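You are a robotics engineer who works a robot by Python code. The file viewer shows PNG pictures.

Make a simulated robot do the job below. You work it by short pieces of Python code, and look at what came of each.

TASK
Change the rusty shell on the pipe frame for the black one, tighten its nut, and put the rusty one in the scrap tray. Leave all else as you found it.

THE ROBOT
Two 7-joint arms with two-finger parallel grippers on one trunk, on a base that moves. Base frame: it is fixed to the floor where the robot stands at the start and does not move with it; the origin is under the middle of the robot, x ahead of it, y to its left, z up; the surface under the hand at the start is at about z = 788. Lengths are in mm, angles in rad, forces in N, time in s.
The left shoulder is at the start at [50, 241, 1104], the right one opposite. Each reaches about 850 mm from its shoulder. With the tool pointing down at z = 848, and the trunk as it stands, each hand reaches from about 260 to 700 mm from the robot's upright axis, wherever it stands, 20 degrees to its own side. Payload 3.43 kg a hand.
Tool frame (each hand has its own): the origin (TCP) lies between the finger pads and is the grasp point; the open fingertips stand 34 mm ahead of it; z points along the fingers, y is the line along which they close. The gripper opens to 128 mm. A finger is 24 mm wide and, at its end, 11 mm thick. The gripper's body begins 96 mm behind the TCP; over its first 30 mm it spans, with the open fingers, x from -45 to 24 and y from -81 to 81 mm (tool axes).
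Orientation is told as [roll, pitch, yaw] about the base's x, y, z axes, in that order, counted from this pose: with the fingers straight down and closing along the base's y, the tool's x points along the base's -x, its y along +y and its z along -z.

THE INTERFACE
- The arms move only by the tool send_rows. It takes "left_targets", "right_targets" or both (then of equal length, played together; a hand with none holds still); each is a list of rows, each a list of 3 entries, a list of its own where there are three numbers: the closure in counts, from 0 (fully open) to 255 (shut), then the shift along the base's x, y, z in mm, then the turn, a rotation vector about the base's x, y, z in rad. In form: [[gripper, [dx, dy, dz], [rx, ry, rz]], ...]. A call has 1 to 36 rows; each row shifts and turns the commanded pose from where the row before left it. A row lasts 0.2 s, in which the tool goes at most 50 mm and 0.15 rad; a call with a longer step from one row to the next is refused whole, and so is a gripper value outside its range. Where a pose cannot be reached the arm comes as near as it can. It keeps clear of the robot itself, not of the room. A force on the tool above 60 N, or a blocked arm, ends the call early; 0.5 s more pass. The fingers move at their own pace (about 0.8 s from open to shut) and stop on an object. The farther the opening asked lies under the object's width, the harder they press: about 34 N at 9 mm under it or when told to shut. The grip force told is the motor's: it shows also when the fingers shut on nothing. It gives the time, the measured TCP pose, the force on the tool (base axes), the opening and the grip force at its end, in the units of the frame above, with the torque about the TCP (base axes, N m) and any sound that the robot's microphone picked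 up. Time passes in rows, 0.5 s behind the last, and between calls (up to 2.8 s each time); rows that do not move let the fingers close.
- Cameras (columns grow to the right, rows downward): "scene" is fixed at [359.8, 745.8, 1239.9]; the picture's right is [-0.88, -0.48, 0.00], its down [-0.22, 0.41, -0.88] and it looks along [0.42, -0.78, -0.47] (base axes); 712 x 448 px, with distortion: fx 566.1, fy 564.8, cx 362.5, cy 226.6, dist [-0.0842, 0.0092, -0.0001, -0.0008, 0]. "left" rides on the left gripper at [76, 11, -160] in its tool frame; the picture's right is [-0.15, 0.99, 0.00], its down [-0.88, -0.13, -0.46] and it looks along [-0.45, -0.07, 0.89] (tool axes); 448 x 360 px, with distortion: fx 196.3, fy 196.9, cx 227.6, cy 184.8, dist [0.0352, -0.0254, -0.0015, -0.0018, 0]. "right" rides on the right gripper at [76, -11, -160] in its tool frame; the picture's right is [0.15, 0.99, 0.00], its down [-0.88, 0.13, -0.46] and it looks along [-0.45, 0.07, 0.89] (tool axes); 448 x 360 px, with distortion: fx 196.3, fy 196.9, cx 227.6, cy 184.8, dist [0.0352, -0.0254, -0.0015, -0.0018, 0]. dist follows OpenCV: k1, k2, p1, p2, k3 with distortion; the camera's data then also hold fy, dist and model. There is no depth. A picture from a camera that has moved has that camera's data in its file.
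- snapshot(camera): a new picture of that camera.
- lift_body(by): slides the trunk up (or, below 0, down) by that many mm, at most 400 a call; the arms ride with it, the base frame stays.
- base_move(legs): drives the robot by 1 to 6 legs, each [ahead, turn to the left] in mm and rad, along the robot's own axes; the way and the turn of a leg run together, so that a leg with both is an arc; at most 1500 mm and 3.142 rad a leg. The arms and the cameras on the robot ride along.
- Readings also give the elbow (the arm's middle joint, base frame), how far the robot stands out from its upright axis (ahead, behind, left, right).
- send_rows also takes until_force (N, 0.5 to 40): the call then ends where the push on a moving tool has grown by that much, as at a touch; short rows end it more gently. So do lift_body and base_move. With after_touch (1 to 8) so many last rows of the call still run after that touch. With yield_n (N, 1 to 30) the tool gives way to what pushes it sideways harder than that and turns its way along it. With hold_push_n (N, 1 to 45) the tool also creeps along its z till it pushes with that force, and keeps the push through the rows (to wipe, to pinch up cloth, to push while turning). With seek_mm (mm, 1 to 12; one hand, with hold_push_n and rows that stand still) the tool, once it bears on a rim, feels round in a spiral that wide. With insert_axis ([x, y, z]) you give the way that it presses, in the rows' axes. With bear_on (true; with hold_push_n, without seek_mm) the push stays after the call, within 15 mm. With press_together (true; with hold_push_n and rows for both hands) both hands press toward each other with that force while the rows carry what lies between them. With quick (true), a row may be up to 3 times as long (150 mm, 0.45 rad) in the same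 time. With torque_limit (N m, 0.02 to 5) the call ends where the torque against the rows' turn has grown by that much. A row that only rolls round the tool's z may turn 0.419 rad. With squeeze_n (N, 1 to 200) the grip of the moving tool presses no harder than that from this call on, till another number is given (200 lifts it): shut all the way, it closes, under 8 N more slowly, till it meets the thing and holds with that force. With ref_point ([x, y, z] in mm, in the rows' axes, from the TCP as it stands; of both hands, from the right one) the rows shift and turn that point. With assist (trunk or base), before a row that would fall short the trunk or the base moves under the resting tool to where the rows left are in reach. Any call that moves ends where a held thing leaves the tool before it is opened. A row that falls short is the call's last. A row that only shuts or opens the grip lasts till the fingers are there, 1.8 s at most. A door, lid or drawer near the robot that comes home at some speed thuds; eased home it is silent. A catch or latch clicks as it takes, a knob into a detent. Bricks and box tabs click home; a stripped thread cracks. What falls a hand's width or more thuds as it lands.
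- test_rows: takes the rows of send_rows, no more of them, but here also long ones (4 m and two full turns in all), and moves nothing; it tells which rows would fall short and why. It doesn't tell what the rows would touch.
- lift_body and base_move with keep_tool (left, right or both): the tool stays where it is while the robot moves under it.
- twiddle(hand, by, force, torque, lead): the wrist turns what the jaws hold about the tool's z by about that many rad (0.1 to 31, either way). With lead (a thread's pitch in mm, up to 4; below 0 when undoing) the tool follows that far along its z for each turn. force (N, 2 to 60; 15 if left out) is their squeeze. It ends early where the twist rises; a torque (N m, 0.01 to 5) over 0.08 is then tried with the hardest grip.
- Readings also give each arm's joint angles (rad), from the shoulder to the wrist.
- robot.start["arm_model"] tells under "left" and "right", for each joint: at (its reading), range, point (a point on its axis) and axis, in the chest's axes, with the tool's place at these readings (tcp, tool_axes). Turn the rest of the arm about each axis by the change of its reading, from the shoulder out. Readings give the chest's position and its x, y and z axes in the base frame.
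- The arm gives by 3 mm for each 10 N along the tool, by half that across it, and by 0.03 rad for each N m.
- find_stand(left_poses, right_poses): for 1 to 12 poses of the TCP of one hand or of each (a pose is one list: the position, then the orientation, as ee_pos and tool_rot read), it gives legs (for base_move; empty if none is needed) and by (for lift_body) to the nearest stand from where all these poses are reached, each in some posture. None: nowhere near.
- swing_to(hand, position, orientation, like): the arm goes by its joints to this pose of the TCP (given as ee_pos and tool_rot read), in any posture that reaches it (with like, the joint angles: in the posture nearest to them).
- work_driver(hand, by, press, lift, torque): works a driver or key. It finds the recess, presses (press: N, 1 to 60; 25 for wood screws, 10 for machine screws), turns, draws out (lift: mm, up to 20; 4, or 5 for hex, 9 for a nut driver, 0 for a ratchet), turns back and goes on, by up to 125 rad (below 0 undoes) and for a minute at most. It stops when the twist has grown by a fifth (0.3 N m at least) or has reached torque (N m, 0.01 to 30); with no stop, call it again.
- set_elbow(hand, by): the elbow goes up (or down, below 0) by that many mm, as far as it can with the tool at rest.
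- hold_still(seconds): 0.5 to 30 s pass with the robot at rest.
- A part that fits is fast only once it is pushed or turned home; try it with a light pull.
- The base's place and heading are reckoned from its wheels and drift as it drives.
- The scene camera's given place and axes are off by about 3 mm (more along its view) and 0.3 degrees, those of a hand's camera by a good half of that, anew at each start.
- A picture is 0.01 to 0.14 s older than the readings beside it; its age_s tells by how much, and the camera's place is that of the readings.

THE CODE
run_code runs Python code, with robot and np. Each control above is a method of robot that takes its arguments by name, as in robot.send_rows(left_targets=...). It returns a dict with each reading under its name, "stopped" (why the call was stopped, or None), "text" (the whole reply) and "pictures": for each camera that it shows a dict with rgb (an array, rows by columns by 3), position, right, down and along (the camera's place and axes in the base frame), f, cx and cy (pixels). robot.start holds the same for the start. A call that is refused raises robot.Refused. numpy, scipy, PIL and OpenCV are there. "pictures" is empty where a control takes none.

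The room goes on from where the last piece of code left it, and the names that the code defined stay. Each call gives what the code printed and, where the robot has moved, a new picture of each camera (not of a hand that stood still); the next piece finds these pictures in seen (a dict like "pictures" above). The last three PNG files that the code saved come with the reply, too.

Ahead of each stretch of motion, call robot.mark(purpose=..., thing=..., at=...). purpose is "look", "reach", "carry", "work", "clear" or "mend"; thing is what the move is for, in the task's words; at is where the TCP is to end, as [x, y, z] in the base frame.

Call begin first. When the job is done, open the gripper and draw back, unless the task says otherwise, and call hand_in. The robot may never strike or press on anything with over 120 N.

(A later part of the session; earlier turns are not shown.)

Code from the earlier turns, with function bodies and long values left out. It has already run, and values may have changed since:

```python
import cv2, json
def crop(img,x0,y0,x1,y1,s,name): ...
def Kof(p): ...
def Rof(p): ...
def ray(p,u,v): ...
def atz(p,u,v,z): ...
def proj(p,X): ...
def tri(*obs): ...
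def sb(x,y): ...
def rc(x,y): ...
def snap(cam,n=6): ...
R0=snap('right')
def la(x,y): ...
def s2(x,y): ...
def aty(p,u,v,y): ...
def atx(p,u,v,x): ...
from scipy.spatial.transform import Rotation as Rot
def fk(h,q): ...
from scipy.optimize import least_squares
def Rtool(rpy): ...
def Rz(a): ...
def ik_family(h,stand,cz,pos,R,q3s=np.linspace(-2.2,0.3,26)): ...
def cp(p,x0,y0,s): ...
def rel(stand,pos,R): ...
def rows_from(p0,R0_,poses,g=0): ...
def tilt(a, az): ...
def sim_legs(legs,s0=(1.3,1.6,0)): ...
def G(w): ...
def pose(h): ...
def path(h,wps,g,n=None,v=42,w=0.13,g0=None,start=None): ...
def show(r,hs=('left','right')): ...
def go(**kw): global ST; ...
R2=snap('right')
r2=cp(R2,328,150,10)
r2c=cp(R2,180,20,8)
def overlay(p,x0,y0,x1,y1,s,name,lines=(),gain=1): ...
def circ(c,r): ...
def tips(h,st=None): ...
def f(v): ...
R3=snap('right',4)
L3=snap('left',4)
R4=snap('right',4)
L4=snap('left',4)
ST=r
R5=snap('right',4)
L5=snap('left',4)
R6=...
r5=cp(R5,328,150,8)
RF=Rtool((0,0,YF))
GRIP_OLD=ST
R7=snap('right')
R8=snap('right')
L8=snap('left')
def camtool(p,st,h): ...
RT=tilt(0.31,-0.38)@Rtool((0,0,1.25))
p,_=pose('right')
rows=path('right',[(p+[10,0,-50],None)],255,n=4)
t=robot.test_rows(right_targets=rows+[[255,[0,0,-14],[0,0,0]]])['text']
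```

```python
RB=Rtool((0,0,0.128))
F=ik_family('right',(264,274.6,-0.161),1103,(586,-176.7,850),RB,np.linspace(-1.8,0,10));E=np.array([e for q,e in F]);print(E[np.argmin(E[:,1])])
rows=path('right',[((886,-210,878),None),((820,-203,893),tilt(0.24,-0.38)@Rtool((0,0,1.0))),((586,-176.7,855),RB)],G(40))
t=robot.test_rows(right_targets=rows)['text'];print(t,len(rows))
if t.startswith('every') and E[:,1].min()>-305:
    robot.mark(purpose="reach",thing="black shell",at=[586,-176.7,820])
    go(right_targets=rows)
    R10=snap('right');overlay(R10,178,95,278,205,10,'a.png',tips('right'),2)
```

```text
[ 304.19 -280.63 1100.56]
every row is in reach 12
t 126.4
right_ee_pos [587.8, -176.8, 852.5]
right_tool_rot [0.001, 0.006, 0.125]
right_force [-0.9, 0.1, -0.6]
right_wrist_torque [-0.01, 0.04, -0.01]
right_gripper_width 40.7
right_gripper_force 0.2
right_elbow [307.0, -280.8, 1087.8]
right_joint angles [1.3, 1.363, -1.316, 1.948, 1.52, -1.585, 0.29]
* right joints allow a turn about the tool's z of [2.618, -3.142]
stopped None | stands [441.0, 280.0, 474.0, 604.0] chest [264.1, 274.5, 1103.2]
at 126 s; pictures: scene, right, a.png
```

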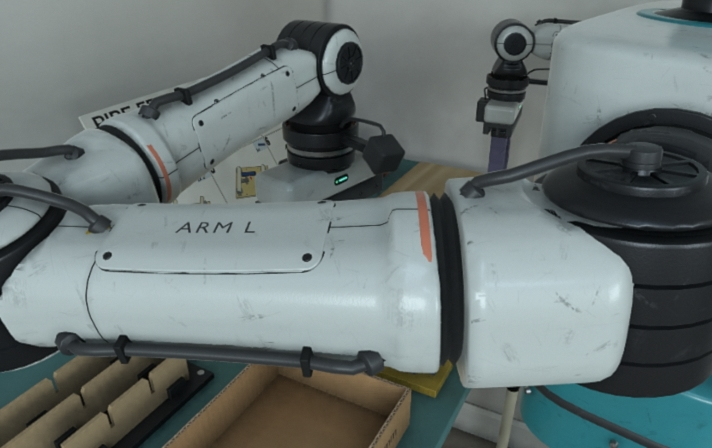

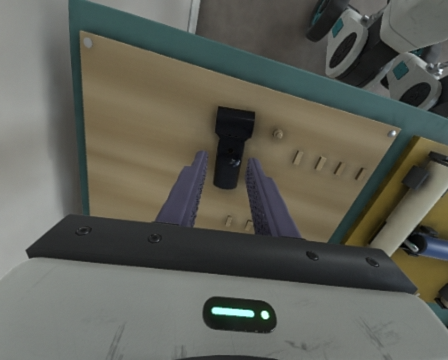

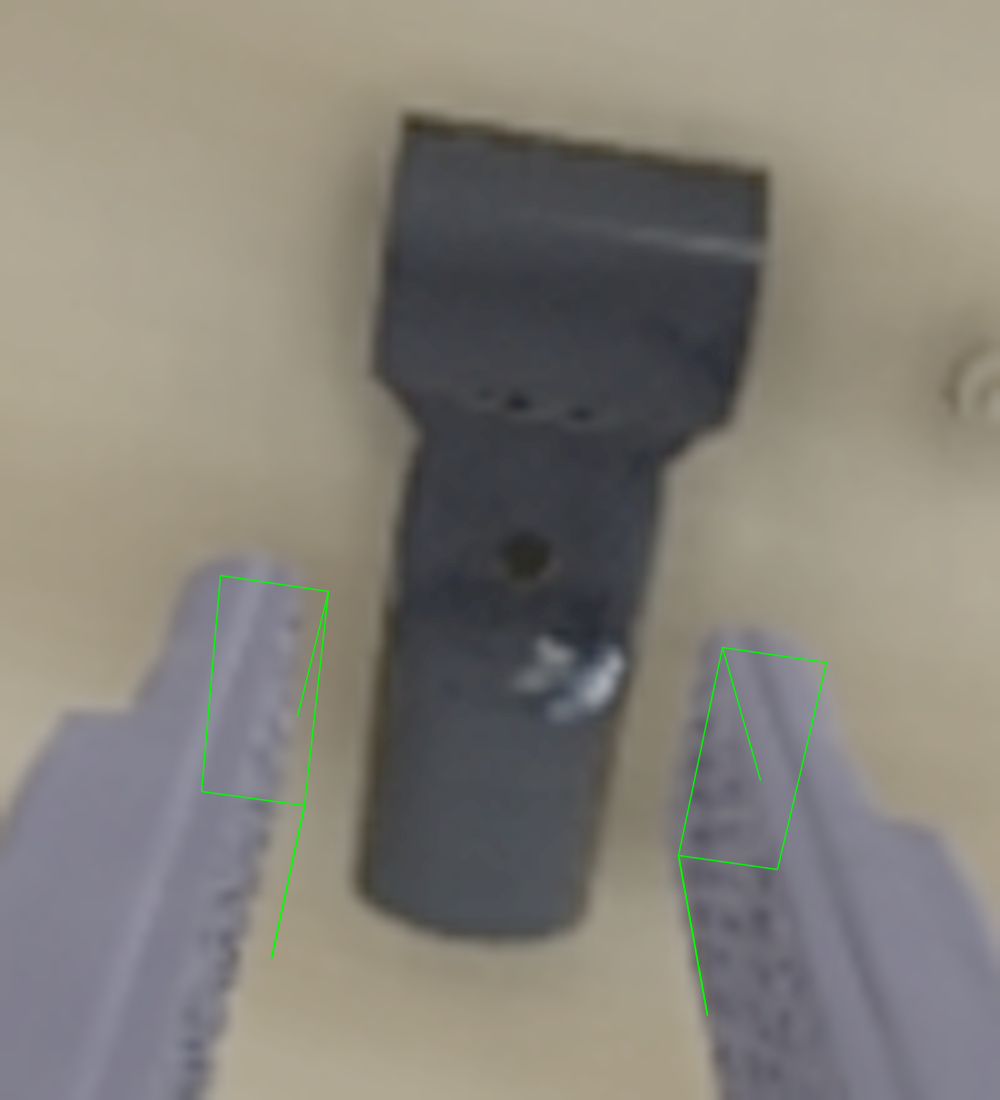

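```python
Rt=Rtool(robot.start['right_tool_rot'])
TC=dict(R0);TC['position']=np.array([76.,-11,-160])
Rt=Rtool(ST['right_tool_rot'])
for k in('right','down','along'): TC[k]=Rt.T@R10[k]
t8=cp(TC,178,110,10);t10=cp(TC,178,95,10);r10=cp(R10,178,95,10)
print('rusty hole',atz(*t8(500,525),27),'hook',atz(*t8(358,12),30),atz(*t8(792,80),30),'sleeve',atz(*t8(297,880),30),atz(*t8(577,910),30))
print('black hole',atz(*t10(524,557),62),'hook',atz(*t10(405,118),65),atz(*t10(768,175),65),'sleeve',atz(*t10(357,888),65),atz(*t10(588,912),65))
print(tri(r10(524,557),r2c(320,472)),tri(r10(405,113),r2c(249,99)),tri(r10(768,170),r2c(516,175)),tri(r10(357,888),r2c(184,762)))
print(camtool(R10,ST,'right'))
```

```text
rusty hole [ 6.54 -0.89 27.  ] hook [ 52.11 -20.63  30.  ] [52.19 19.6  30.  ] sleeve [-39.69 -17.12  30.  ] [-38.96  14.68  30.  ]
black hole [ 8.3   1.65 62.  ] hook [ 52.78 -17.94  65.  ] [52.91 21.47 65.  ] sleeve [-38.84 -12.75  65.  ] [-37.9   17.15  65.  ]
(array([ 577.52, -177.8 ,  791.06]), [0.1, 0.1]) (array([ 536.16, -202.76,  785.59]), [0.2, 0.2]) (array([ 531.07, -163.09,  783.89]), [0.2, 0.2]) (array([ 627.05, -186.1 ,  784.84]), [0.3, 0.3])
(array([  76.88,  -12.17, -157.85]), [-0.4516, 0.0663, 0.8898])
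at 126 s; pictures: none, as the robot has not moved
```

```python
p,_=pose('right')
robot.mark(purpose="reach",thing="black shell",at=[586,-174.5,820])
go(right_targets=[[G(40),[-0.6,1.0,-9],[0,0,0]],[G(40),[-0.9,1.4,-12],[0,0,0]],[G(40),[0,0,-6],[0,0,0]]])
go(right_targets=[[G(40),[0,0,-1.5],[0,0,0]]]*7,until_force=3)
R11=snap('right');overlay(R11,178,110,278,210,10,'a.png',[],2)
```

```text
t 127.2
right_ee_pos [585.1, -173.9, 823.9]
right_tool_rot [0.002, 0.005, 0.128]
right_force [1.2, 0.4, 0.2]
right_wrist_torque [-0.01, -0.04, -0.02]
right_gripper_width 40.7
right_gripper_force 0.0
right_elbow [304.0, -281.3, 1080.4]
right_joint angles [1.244, 1.363, -1.344, 1.955, 1.477, -1.513, 0.298]
* right joints allow a turn about the tool's z of [2.618, -3.316]
stopped None | stands [438.0, 280.0, 474.0, 604.0] chest [264.1, 274.5, 1103.2]
t 128.6
right_ee_pos [586.2, -174.2, 822.8]
right_tool_rot [0.002, 0.005, 0.126]
right_force [0.0, 0.2, 0.8]
right_wrist_torque [-0.04, -0.02, 0.01]
right_gripper_width 40.7
right_gripper_force 0.0
right_elbow [308.1, -277.9, 1080.4]
right_joint angles [1.237, 1.358, -1.346, 1.951, 1.473, -1.508, 0.3]
* right joints allow a turn about the tool's z of [2.618, -3.316]
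* stopped in row 5 (right hand) the force on the tool changed by as much as was asked; the commanded pose now lies on the row's line, as far along as the tool got
stopped stopped in row 5 (right hand): the force on the tool changed by as much as was asked; the commanded pose now lies on the row's line, as far along as the tool got | stands [439.0, 280.0, 474.0, 603.0] chest [264.0, 274.6, 1103.1]
at 129 s; pictures: scene, right, a.png
```

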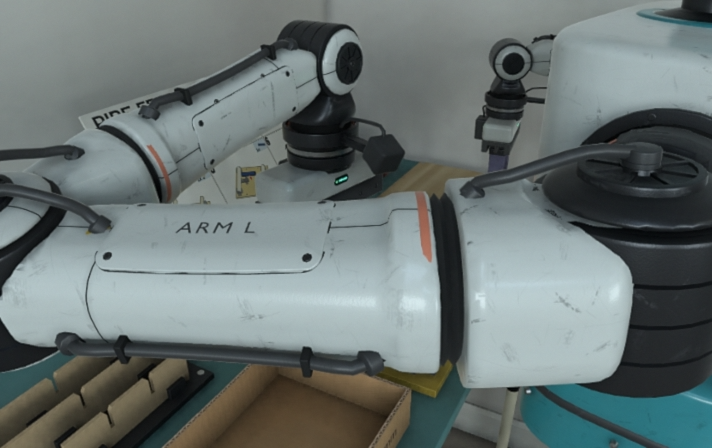

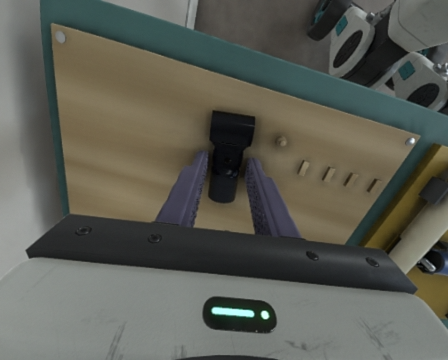

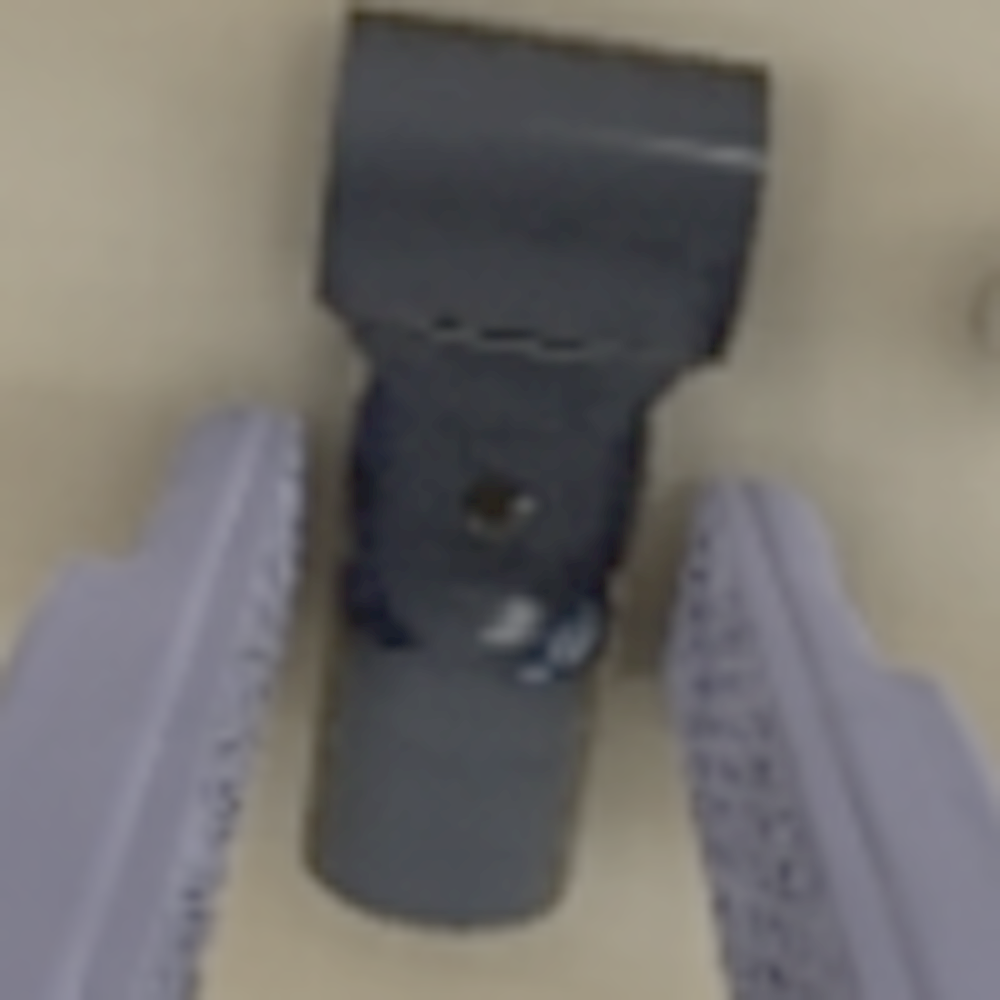

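```python
go(right_targets=[[255,[0,0,-0.5],[0,0,0]],[255,[0,0,0],[0,0,0]],[255,[0,0,0],[0,0,0]],[255,[0,0,0],[0,0,0]],[255,[0,0,0],[0,0,0]]],squeeze_n=18)
R12=snap('right');overlay(R12,178,110,278,210,10,'a.png',[],2)
```

```text
t 130.4
right_ee_pos [586.6, -174.7, 822.7]
right_tool_rot [0.0, 0.001, 0.127]
right_force [-0.4, 1.2, 2.7]
right_wrist_torque [-0.02, 0.01, 0.03]
right_gripper_width 30.7
right_gripper_force 15.3
right_elbow [306.0, -278.9, 1077.1]
right_joint angles [1.237, 1.358, -1.344, 1.951, 1.47, -1.506, 0.3]
* left_mean force [0.33, 0.13, -0.3]
* right_mean force [-0.23, -0.07, 2.57]
* right joints allow a turn about the tool's z of [2.618, -3.316]
stopped None | stands [439.0, 280.0, 474.0, 603.0] chest [263.9, 274.7, 1103.2]
at 130 s; pictures: scene, right, a.png
```

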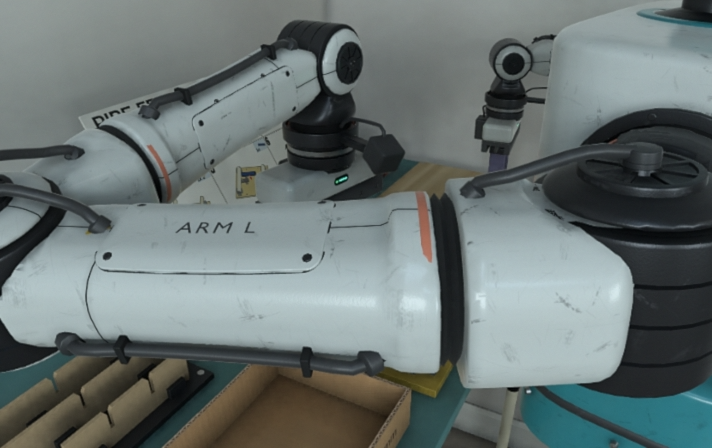

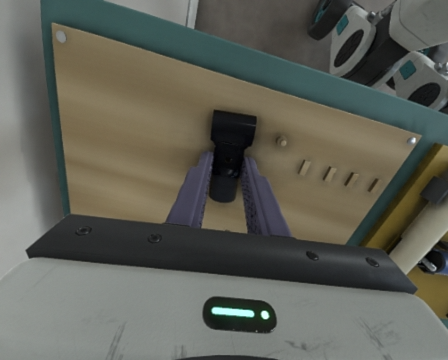

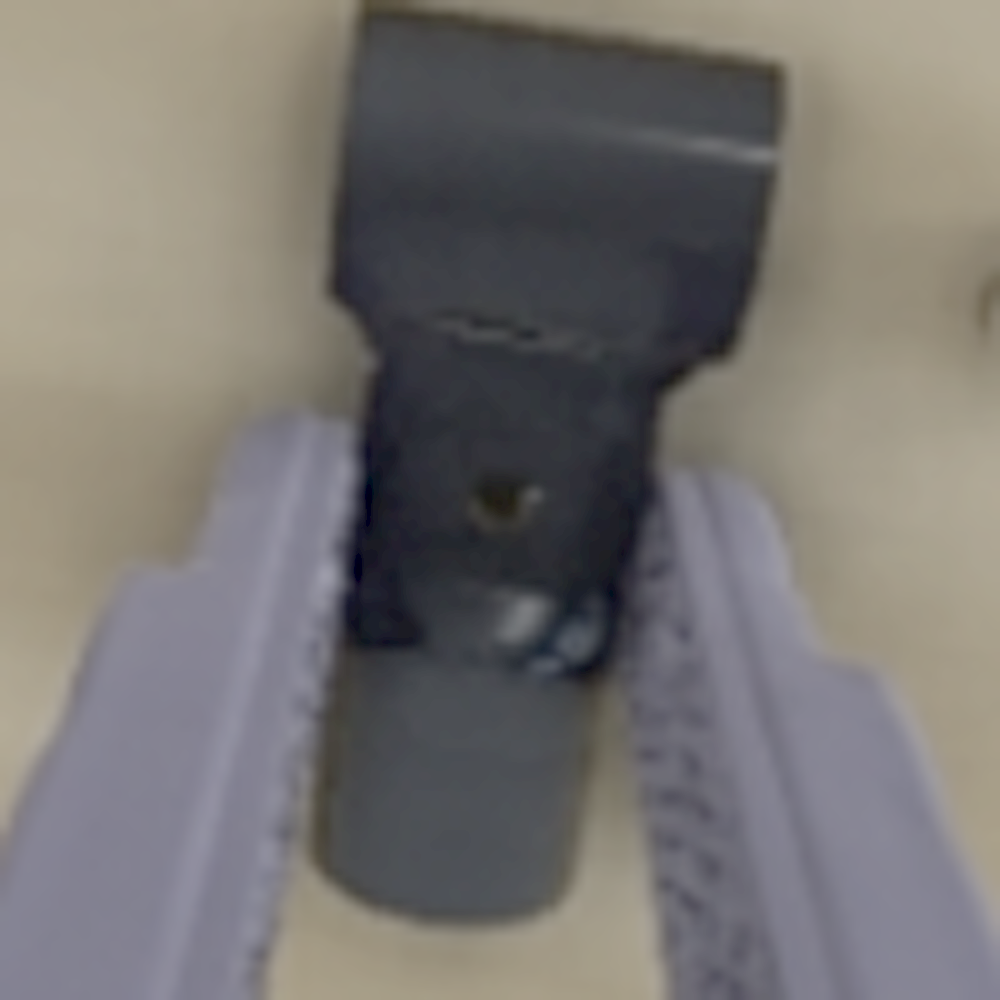

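```python
robot.mark(purpose="carry",thing="black shell",at=[633.7,101.5,843])
go(right_targets=[[255,[0,0,4],[0,0,0]],[255,[0,0,9],[0,0,0]],[255,[0,0,9],[0,0,0]]])
R13=snap('right',3)
dd=np.abs(R13['f32'][118:195,218:236]-R12['f32'][118:195,218:236]).mean();print('diff',dd)
if abs(ST['right_gripper_width']-30.7)<0.4 and dd<6:
    rows=path('right',[((598,-110,868),Rtool((0,0,0.5))),((630,60,872),Rtool((0,0,1.45))),((633.7,101.5,862),RF)],255)
    t=robot.test_rows(right_targets=rows)['text'];print(t,len(rows))
    if t.startswith('every'): go(right_targets=rows)
R14=snap('right');L14=snap('left')
overlay(R14,178,110,278,210,10,'a.png',[],2);overlay(L14,0,130,130,250,8,'b.png',(),1.8)
```

```text
t 131.4
right_ee_pos [585.4, -174.3, 844.2]
right_tool_rot [0.0, 0.002, 0.127]
right_force [0.0, 0.4, -1.2]
right_wrist_torque [-0.03, 0.03, 0.01]
right_gripper_width 30.7
right_gripper_force 15.4
right_elbow [304.3, -279.8, 1086.9]
right_joint angles [1.269, 1.367, -1.312, 1.963, 1.501, -1.562, 0.302]
* right joints allow a turn about the tool's z of [2.618, -3.316]
stopped None | stands [437.0, 280.0, 474.0, 604.0] chest [264.1, 274.6, 1103.1]
diff 1.891895141895142
every row is in reach 13
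t 134.4
right_ee_pos [633.1, 102.2, 860.4]
right_tool_rot [0.003, 0.005, 1.58]
right_force [0.9, -0.3, 0.3]
right_wrist_torque [0.01, 0.02, 0.02]
right_gripper_width 30.7
right_gripper_force 15.1
right_elbow [513.1, -167.1, 1054.8]
right_joint angles [1.384, 0.586, -1.374, 1.979, 1.464, -1.724, -0.372]
* right joints allow a turn about the tool's z of [3.316, -2.618]
stopped None | stands [462.0, 280.0, 474.0, 458.0] chest [264.5, 273.8, 1102.0]
at 134 s; pictures: scene, right, a.png, b.png
```

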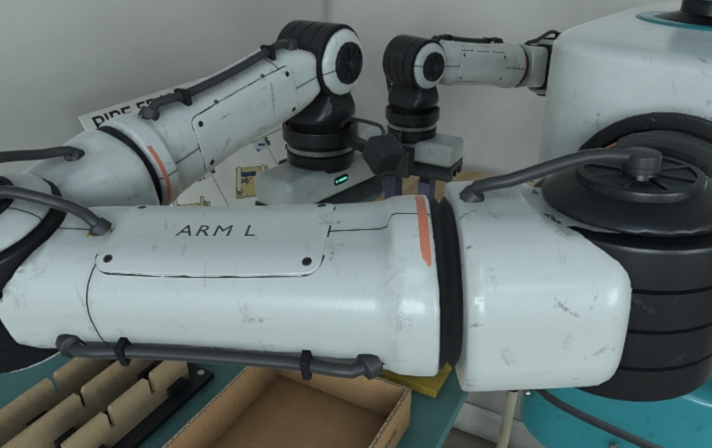

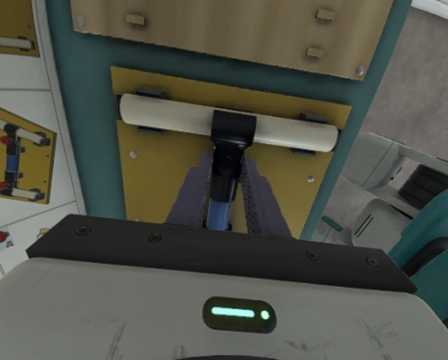

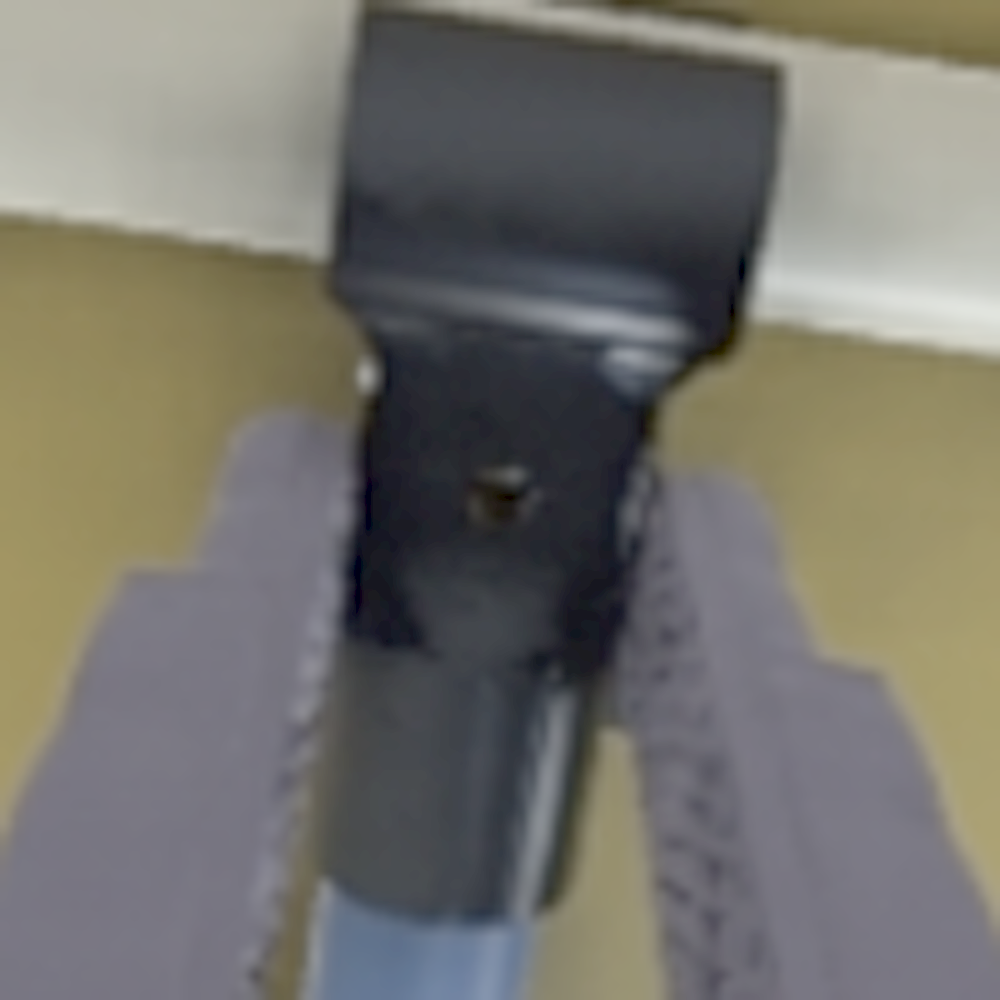

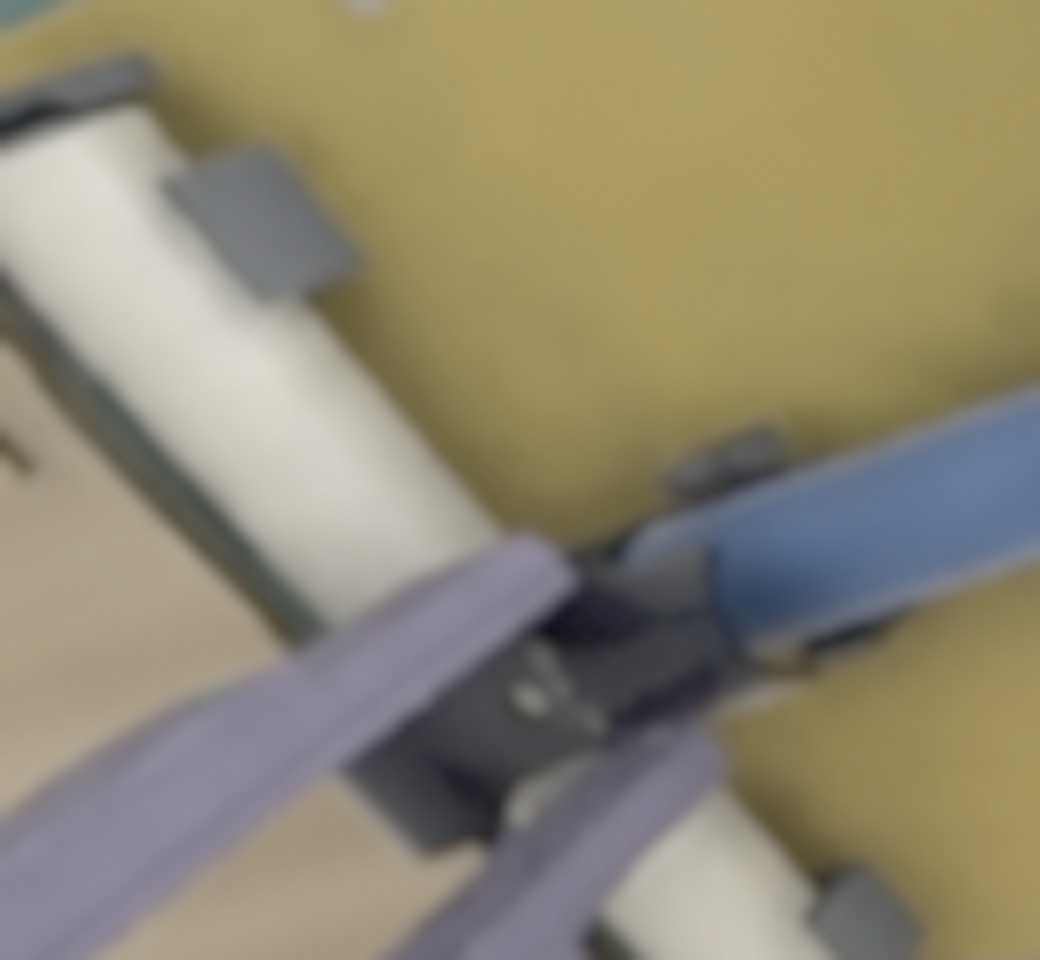

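```python
def fit_pose(ref,cur,mask,z=788):
    # pose of cur camera in ref's world, by photometric match on a level plane
    ys,xs=np.nonzero(mask)
    n=cv2.undistortPoints(np.c_[xs,ys].astype(float)[:,None],Kof(ref),np.array(ref['dist']))[:,0]
    d=np.c_[n,np.ones(len(n))]@Rof(ref);X=ref['position']+d*((z-ref['position'][2])/d[:,2])[:,None]
    from scipy.ndimage import map_coordinates,gaussian_filter
    def prep(im,s):
        g=np.log(im['f32']+15);return gaussian_filter(g,(s,s,0))-gaussian_filter(g,(3*s,3*s,0))
    def cam(v):
        c=dict(cur);c['position']=cur['position']+v[:3];Q=Rot.from_rotvec(v[3:]/200).as_matrix()
        for k in('right','down','along'): c[k]=Q@cur[k]
        return c
    v=np.zeros(6)
    for s in(2,1):
        A=prep(ref,s)[ys,xs];B=prep(cur,s)
        def res(v):
            uv=proj(cam(v),X);return np.r_[(np.stack([map_coordinates(B[...,c],[uv[:,1],uv[:,0]],order=1) for c in range(3)],1)-A).ravel(),0.05*v[3:]]
        v=least_squares(lambda w:res(w-10),v+10,diff_step=2e-3,loss='soft_l1',f_scale=0.03).x-10
    return cam(v),v
m=np.zeros((360,448),np.uint8)
for c in [(124,162),(316,188),(100,68),(361,111),(374,70)]: cv2.circle(m,c,8,1,-1)
cv2.line(m,(100,66),(362,110),1,8);cv2.line(m,(108,150),(118,205),1,8);cv2.line(m,(335,178),(312,228),1,8);cv2.line(m,(60,25),(378,81),1,6)
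for nm,im in(('R8',R8),('R6',R6),('R14',R14)):
    c,v=fit_pose(R7,im,m);print(nm,v)
C14=c
def toolof(c):
    R=Rof(c).T@np.linalg.inv(Rof(TC).T);return c['position']-R@TC['position'],R
p7,Q7=toolof(R7);p14,Q14=toolof(C14);print(p7,p14,Rot.from_matrix(Q14@Q7.T).as_rotvec().round(4).tolist())
bl=[atz(*t8(*q),z) for q,z in [((362,8),33.5),((783,65),33.5),((502,499),28.5),((455,921),21.5)]]
print(np.array(bl))
for dz in(3,4.5,6):
    ru=[atz(*t8(*q),z-dz) for q,z in [((358,12),33.5),((792,80),33.5),((500,525),28.5),((455,956),21.5)]]
    print(dz,(np.array(ru)-bl).round(1).tolist(),'need',p7+Q7@ru[2]-(p14+Q14@bl[2]))
```

```text
R8 [ 2.46 -0.17 -0.47  0.45  0.69 -0.09]
R6 [-0.43 -0.62 -1.21  0.68 -0.93  0.01]
R14 [ 0.76 -1.32 -0.91  0.58 -0.17 -0.03]
[634.53  99.89 837.09] [635.41 101.13 859.05] [-0.0023, 0.004, -0.0024]
[[ 52.06 -20.48  33.5 ]
 [ 52.92  19.05  33.5 ]
 [  8.76  -1.01  28.5 ]
 [-37.14   0.64  21.5 ]]
3 [[-0.0, -0.2, -3.0], [-0.8, 0.6, -3.0], [-1.7, 0.0, -3.0], [-2.5, 0.4, -3.0]] need [ -0.81   0.5  -18.98]
4.5 [[0.2, -0.1, -4.5], [-0.6, 0.4, -4.5], [-1.1, -0.0, -4.5], [-1.5, 0.3, -4.5]] need [ -0.73  -0.06 -17.48]
6 [[0.4, -0.0, -6.0], [-0.4, 0.2, -6.0], [-0.5, -0.1, -6.0], [-0.6, 0.2, -6.0]] need [ -0.64  -0.61 -15.98]
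at 134 s; pictures: none, as the robot has not moved
```

```python
robot.mark(purpose="carry",thing="black shell",at=[633,101.5,843])
rows=[[255,[-0.7,-0.4,-4],[0,0,0]],[255,[0,0,-3],[0,0,0]]]+[[255,[0,0,-1.75],[0,0,0]]]*8
go(right_targets=rows,until_force=5)
R15=snap('right');L15=snap('left')
overlay(R15,178,110,278,210,10,'a.png',[],2);overlay(L15,0,130,130,250,8,'b.png',(),1.8)
c,v=fit_pose(R7,R15,m);p15,Q15=toolof(c);print(v,p15,p15-p14)
```

```text
t 137.0
right_ee_pos [634.0, 101.4, 843.7]
right_tool_rot [-0.004, 0.004, 1.577]
right_force [0.3, -0.1, 0.1]
right_wrist_torque [0.02, -0.02, 0.0]
right_gripper_width 30.7
right_gripper_force 15.6
right_elbow [505.5, -167.5, 1050.1]
right_joint angles [1.351, 0.597, -1.393, 1.988, 1.421, -1.693, -0.375]
* right joints allow a turn about the tool's z of [3.316, -2.618]
* stopped in row 10 (right hand) the force on the tool changed by as much as was asked; the commanded pose now lies on the row's line, as far along as the tool got
stopped stopped in row 10 (right hand): the force on the tool changed by as much as was asked; the commanded pose now lies on the row's line, as far along as the tool got | stands [461.0, 280.0, 474.0, 461.0] chest [264.6, 273.9, 1102.0]
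[ 0.11 -0.94 -0.44  0.17 -0.48  0.08] [634.57 100.32 842.07] [ -0.84  -0.81 -16.98]
at 137 s; pictures: scene, right, a.png, b.png
```

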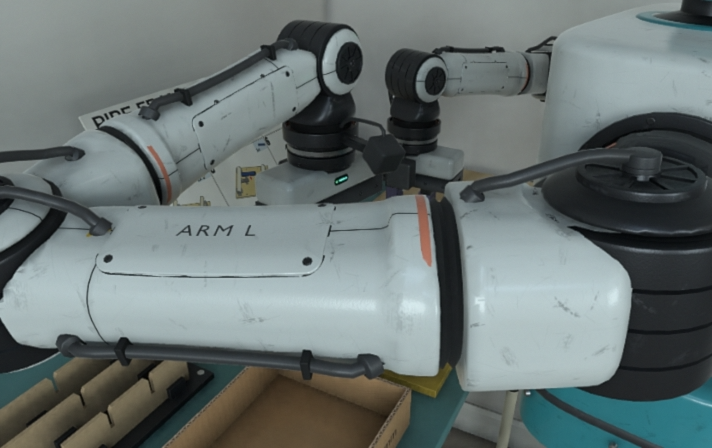

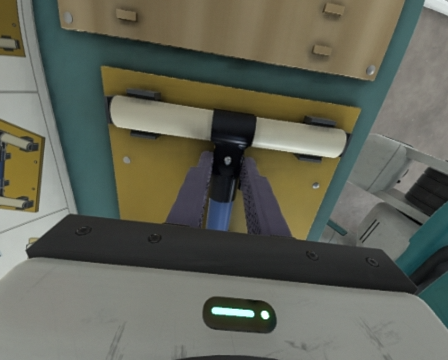

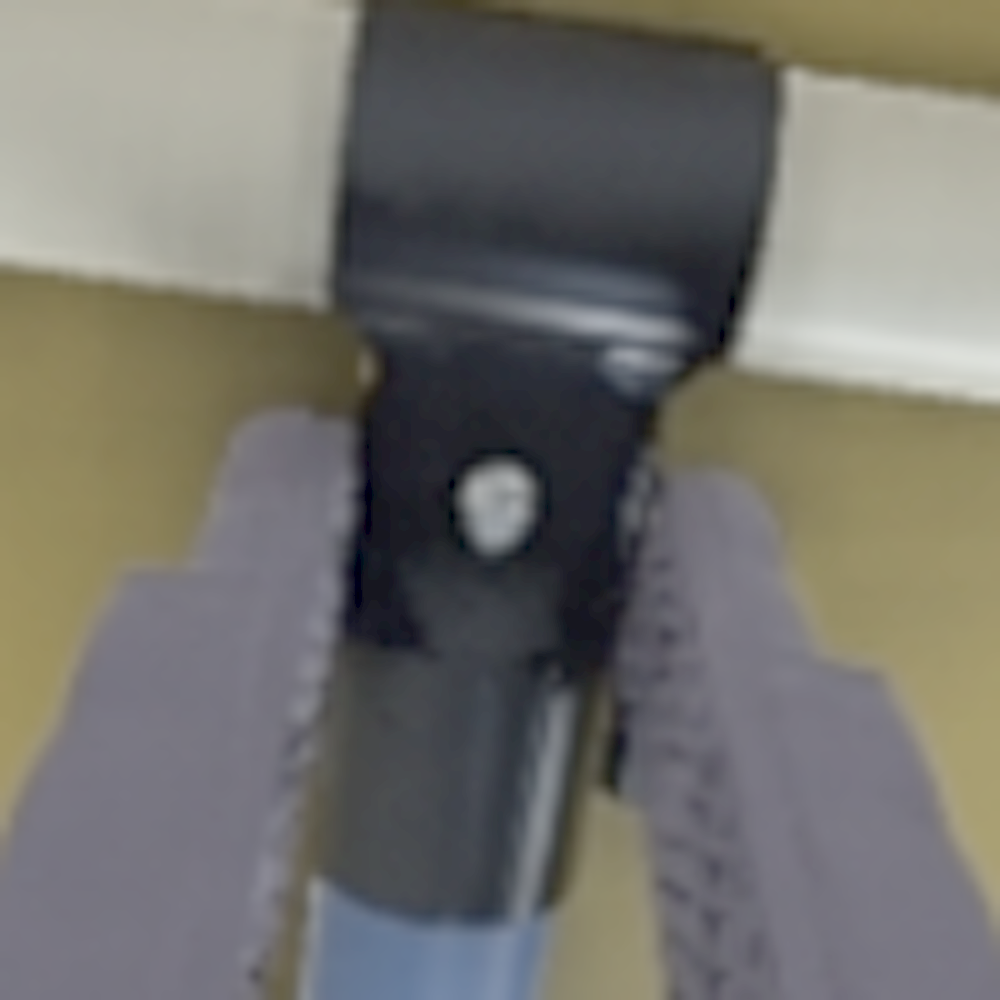

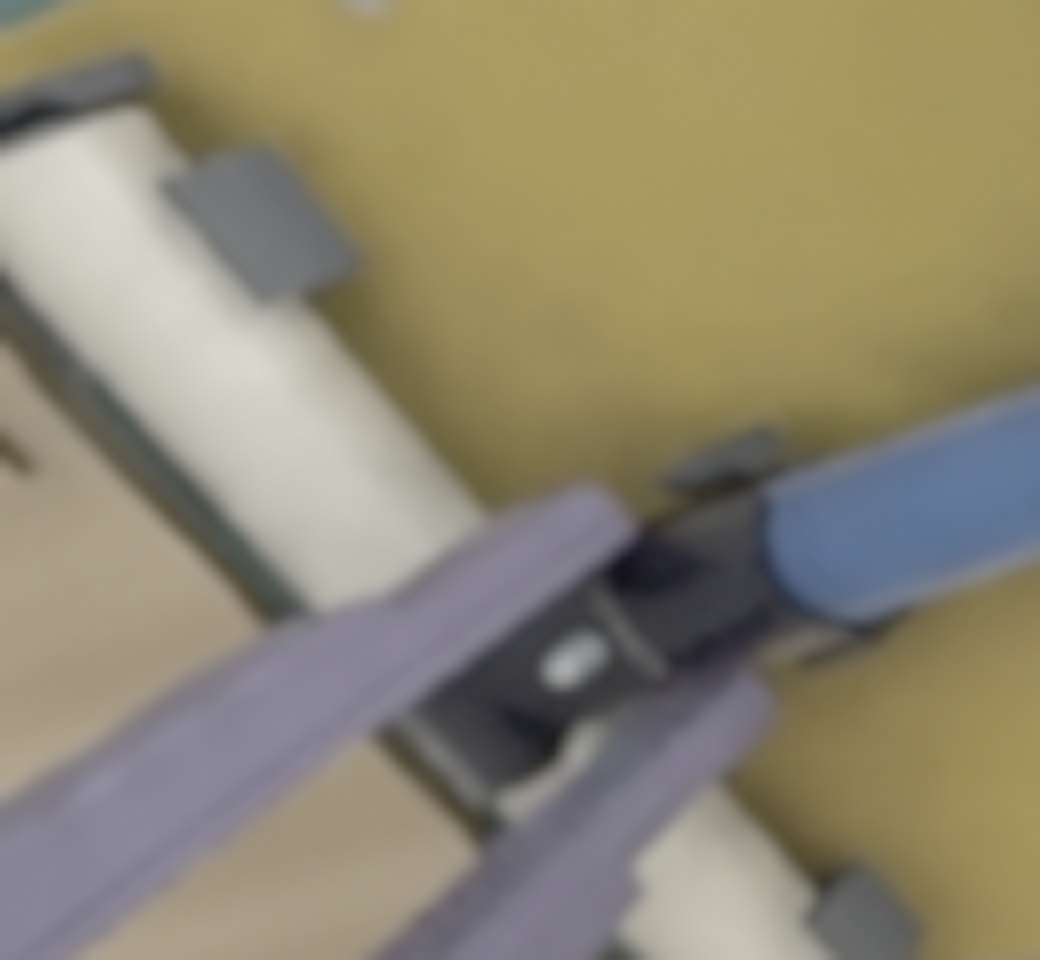

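```python
robot.mark(purpose="clear",thing="black shell",at=[650,-140,915])
go(right_targets=[[G(42),[0,0,0],[0,0,0]]])
RN=Rtool((0,0,1.131))
Rr=path('right',[((634,100,880),None),((650,-140,915),Rtool((0,0,0.2)))],G(42),n=13)+[[G(42),[0,0,0],[0,0,0]]]*2
Lr=[[255,[0,0,0],[0,0,0]]]*2+path('left',[((633.5,115,895),Rtool((0,0,1.05))),((634.3,91.9,873),RN)],255,n=13)
print(max(np.linalg.norm(a[2]) for a in Lr+Rr))
t=robot.test_rows(left_targets=Lr,right_targets=Rr)['text'];print(t)
if t.startswith('every'):
    robot.mark(purpose="carry",thing="nut",at=[634.3,91.9,865])
    go(left_targets=Lr,right_targets=Rr)
    R16=snap('right');L16=snap('left')
    overlay(R16,328,150,448,260,8,'a.png',[],1.6);overlay(L16,178,120,278,210,9,'b.png',[],1.6)
```

```text
t 137.6
right_ee_pos [632.9, 100.0, 844.7]
right_tool_rot [-0.006, 0.002, 1.577]
right_force [0.5, -0.5, 0.3]
right_wrist_torque [-0.04, -0.01, 0.0]
right_gripper_width 41.7
right_gripper_force 0.1
right_elbow [506.7, -170.7, 1045.3]
right_joint angles [1.351, 0.599, -1.393, 1.991, 1.421, -1.693, -0.374]
* left_mean force [0.13, -0.13, -0.03]
* right_mean force [0.65, 0.45, 0.09]
* right joints allow a turn about the tool's z of [3.316, -2.618]
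stopped None | stands [460.0, 280.0, 474.0, 462.0] chest [264.5, 273.8, 1102.0]
0.12924635598508025
every row is in reach
t 141.0
left_ee_pos [633.1, 91.6, 873.6]
left_tool_rot [-0.003, 0.005, 1.128]
left_force [0.4, 0.9, 0.8]
left_wrist_torque [0.0, -0.03, 0.0]
left_gripper_width 23.7
left_gripper_force 16.4
left_elbow [642.3, 393.2, 1083.2]
left_joint angles [1.494, -0.145, -1.468, 1.367, 1.473, -1.66, 2.793]
right_ee_pos [648.9, -137.8, 915.3]
right_tool_rot [0.006, -0.001, 0.207]
right_force [0.2, -0.6, -1.0]
right_wrist_torque [-0.02, -0.02, -0.02]
right_gripper_width 41.7
right_gripper_force 0.1
right_elbow [378.4, -264.5, 1091.7]
right_joint angles [1.449, 1.117, -1.267, 1.787, 1.564, -1.768, 0.295]
* left joints allow a turn about the tool's z of [5.76, -0.175]
* right joints allow a turn about the tool's z of [2.618, -3.316]
stopped None | stands [495.0, 280.0, 298.0, 578.0] chest [264.4, 275.0, 1103.7]
at 141 s; pictures: scene, right, left, a.png, b.png
```

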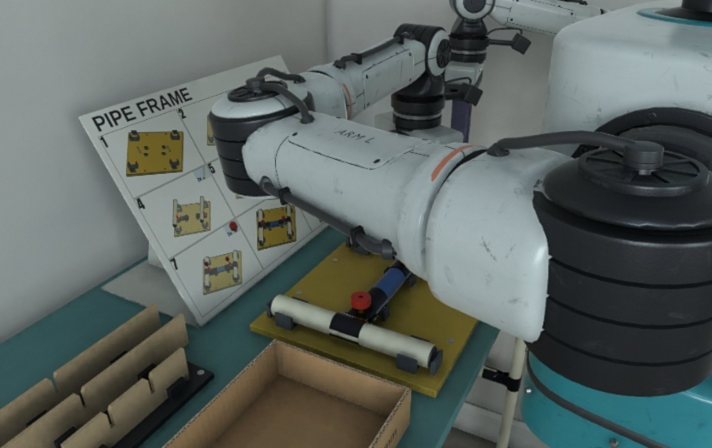

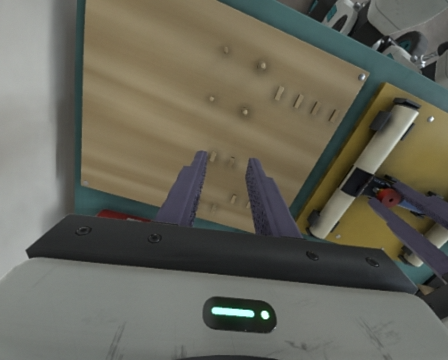

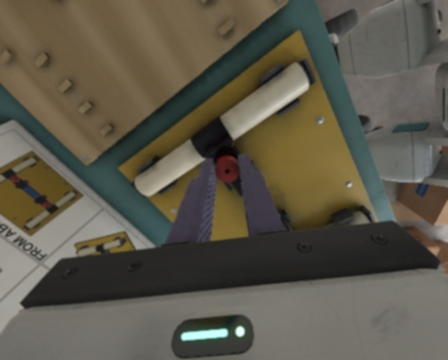

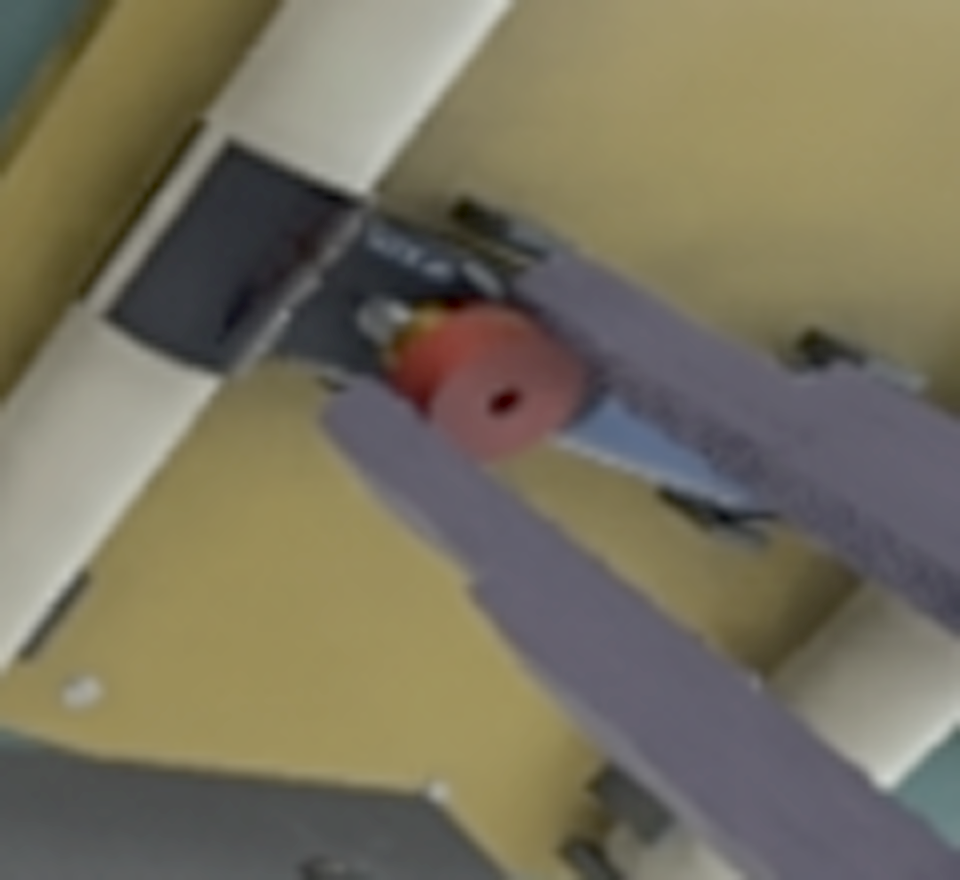

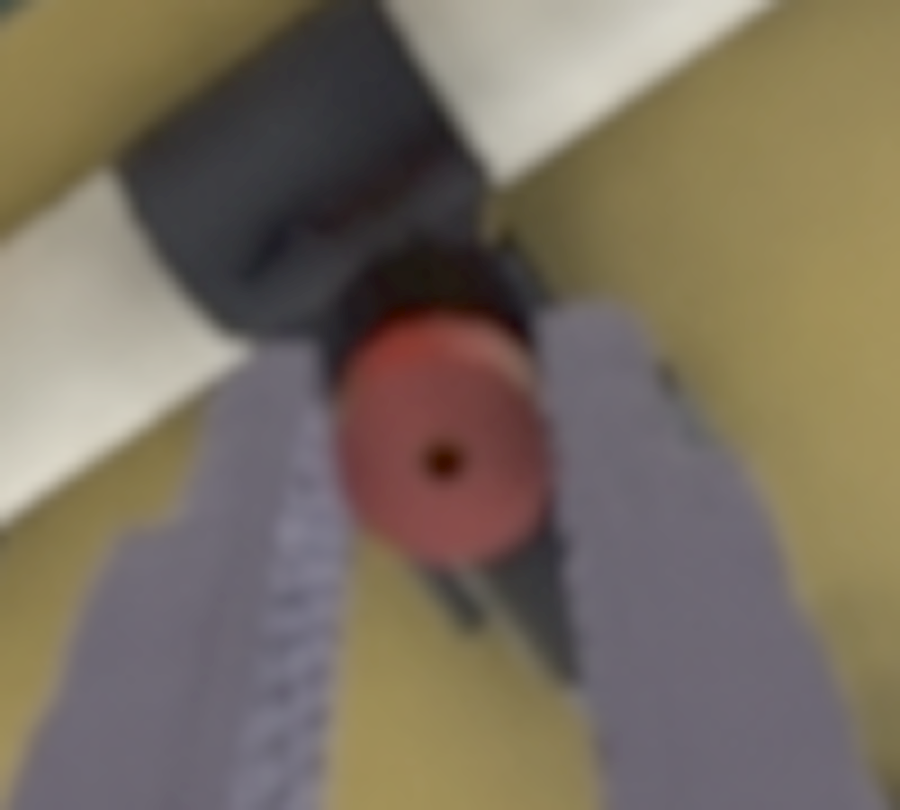

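```python
ml=np.zeros((360,448),np.uint8)
for c in [(320,118),(349,182),(300,28),(116,167),(86,163),(103,127),(80,104),(225,22),(172,211)]: cv2.circle(ml,c,7,1,-1)
cv2.line(ml,(116,167),(300,27),1,8);cv2.line(ml,(301,28),(370,215),1,6);cv2.line(ml,(86,163),(275,8),1,6);cv2.line(ml,(118,172),(155,238),1,6)
TL=dict(L16);TL['position']=np.array([76.,11,-160]);Rt=Rtool(ST['left_tool_rot'])
for k in('right','down','along'): TL[k]=Rt.T@L16[k]
def toolofL(c):
    R=Rof(c).T@np.linalg.inv(Rof(TL).T);return c['position']-R@TL['position'],R
c16,v=fit_pose(L5,L16,ml);print(v)
p5,Q5=toolofL(L5);p16,Q16=toolofL(c16)
tipn=np.array([0,0,47.])
print(p5,p16,'nut tip diff',p16+Q16@tipn-p5-Q5@tipn,'top diff',p16+Q16@[0,0,25]-p5-Q5@[0,0,25],Rot.from_matrix(Q16@Q5.T).as_rotvec().round(4).tolist())
mr=np.zeros((360,448),np.uint8)
for c in [(340,236),(434,118),(365,76),(388,83)]: cv2.circle(mr,c,6,1,-1)
cv2.line(mr,(388,82),(305,215),1,7);cv2.line(mr,(390,83),(440,107),1,6);cv2.line(mr,(370,75),(298,200),1,6)
cr,v=fit_pose(R2,R16,mr);print(v);cr5,v=fit_pose(R2,R5,mr);print(v)
def blob(p,u,v,r=3):
    g=p['f32'][...,0];u0,v0=int(round(u)),int(round(v));w=g[v0-r:v0+r+1,u0-r:u0+r+1]
    w=np.clip(np.percentile(w,45)-w,0,None);yy,xx=np.mgrid[v0-r:v0+r+1,u0-r:u0+r+1];return (w*xx).sum()/w.sum(),(w*yy).sum()/w.sum()
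b2=blob(R2,*r2(594,457)[1:]);b5=blob(R5,*r5(521,396)[1:]);b16=blob(R16,*r5(504,402)[1:])
dz=(p16-p5)[2]
print(atz(R2,*b2,834),atz(cr5,*b5,845.4),atz(cr,*b16,845.4+dz))
# the seated nut as the left camera saw it, in the same frame
for nm,im,z in(('L3',L3,834),('L4',L4,838),('L5',L5,845.4)):
    b=blob(im,227,170.5,4);print(nm,b,atz(im,*b,z))
```

```text
[ 0.57 -2.04  0.16  0.34  0.43 -0.08]
[633.98  91.86 871.17] [632.94  90.64 873.63] nut tip diff [-0.94 -2.08  2.46] top diff [-0.99 -1.68  2.46] [-0.0184, -0.002, -0.0012]
[ 2.91  1.2   1.59 -1.65  0.88  0.19]
[-0.84 -0.2  -0.87  0.39 -0.31 -0.18]
[634.11  90.4  834.  ] [633.09  88.9  845.4 ] [633.19  88.12 847.86]
L3 (np.float64(226.93529411764706), np.float64(169.70657439446367)) [632.63  91.14 834.  ]
L4 (np.float64(227.1903874813711), np.float64(170.29694485842026)) [635.34  93.55 838.  ]
L5 (np.float64(227.02726432532347), np.float64(170.67375231053603)) [635.59  93.48 845.4 ]
at 141 s; pictures: none, as the robot has not moved
```

```python
robot.mark(purpose="carry",thing="nut",at=[634.3,92.5,865])
rows=[[255,[0.85,1.4,-2],[0.011,0,0]]]+[[255,[0,0,-1.5],[0,0,0]]]*8
go(left_targets=rows,until_force=3)
R17=snap('right');L17=snap('left')
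overlay(R17,328,150,448,260,8,'a.png',[],1.6);overlay(L17,178,120,278,210,9,'b.png',[],1.6)
c17,v=fit_pose(L5,L17,ml);p17,Q17=toolofL(c17)
print('nut tip diff',p17+Q17@tipn-p5-Q5@tipn,Rot.from_matrix(Q17@Q5.T).as_rotvec().round(4).tolist(),blob(L17,227,170.5,4))
def nut_seen(Rp,zguess):
    c,_=fit_pose(R2,Rp,mr);X0=atz(R2,*b2,834);u=proj(c,X0+[0,0,zguess])[0];b=blob(Rp,*u);b=blob(Rp,*b)
    o,d=ray(c,*b);s=least_squares(lambda t:(o+d*t[0])[:2]-X0[:2],[300.]);return o+d*s.x[0]-X0
print('nut over seat',nut_seen(R17,6),nut_seen(R5,11),nut_seen(R4,4),nut_seen(R3,0))
```

```text
t 142.9
left_ee_pos [634.1, 92.6, 866.1]
left_tool_rot [0.007, -0.005, 1.131]
left_force [-1.4, 0.0, -0.1]
left_wrist_torque [-0.03, 0.03, -0.03]
left_gripper_width 23.6
left_gripper_force 15.7
left_elbow [637.5, 391.4, 1077.5]
left_joint angles [1.484, -0.148, -1.478, 1.349, 1.468, -1.662, 2.782]
* left joints allow a turn about the tool's z of [5.76, -0.175]
* stopped in row 7 (left hand) the force on the tool changed by as much as was asked; the commanded pose now lies on the row's line, as far along as the tool got
stopped stopped in row 7 (left hand): the force on the tool changed by as much as was asked; the commanded pose now lies on the row's line, as far along as the tool got | stands [495.0, 280.0, 299.0, 578.0] chest [264.3, 274.9, 1103.7]
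nut tip diff [ 0.55  0.17 -5.43] [-0.0071, 0.0039, -0.0024] (np.float64(227.04208955223882), np.float64(170.57402985074626))
nut over seat [-1.12  0.25  4.25] [-0.67  0.14  9.93] [-0.26  0.06  3.06] [ 0.09 -0.02  0.16]
at 143 s; pictures: scene, left, a.png, b.png
```

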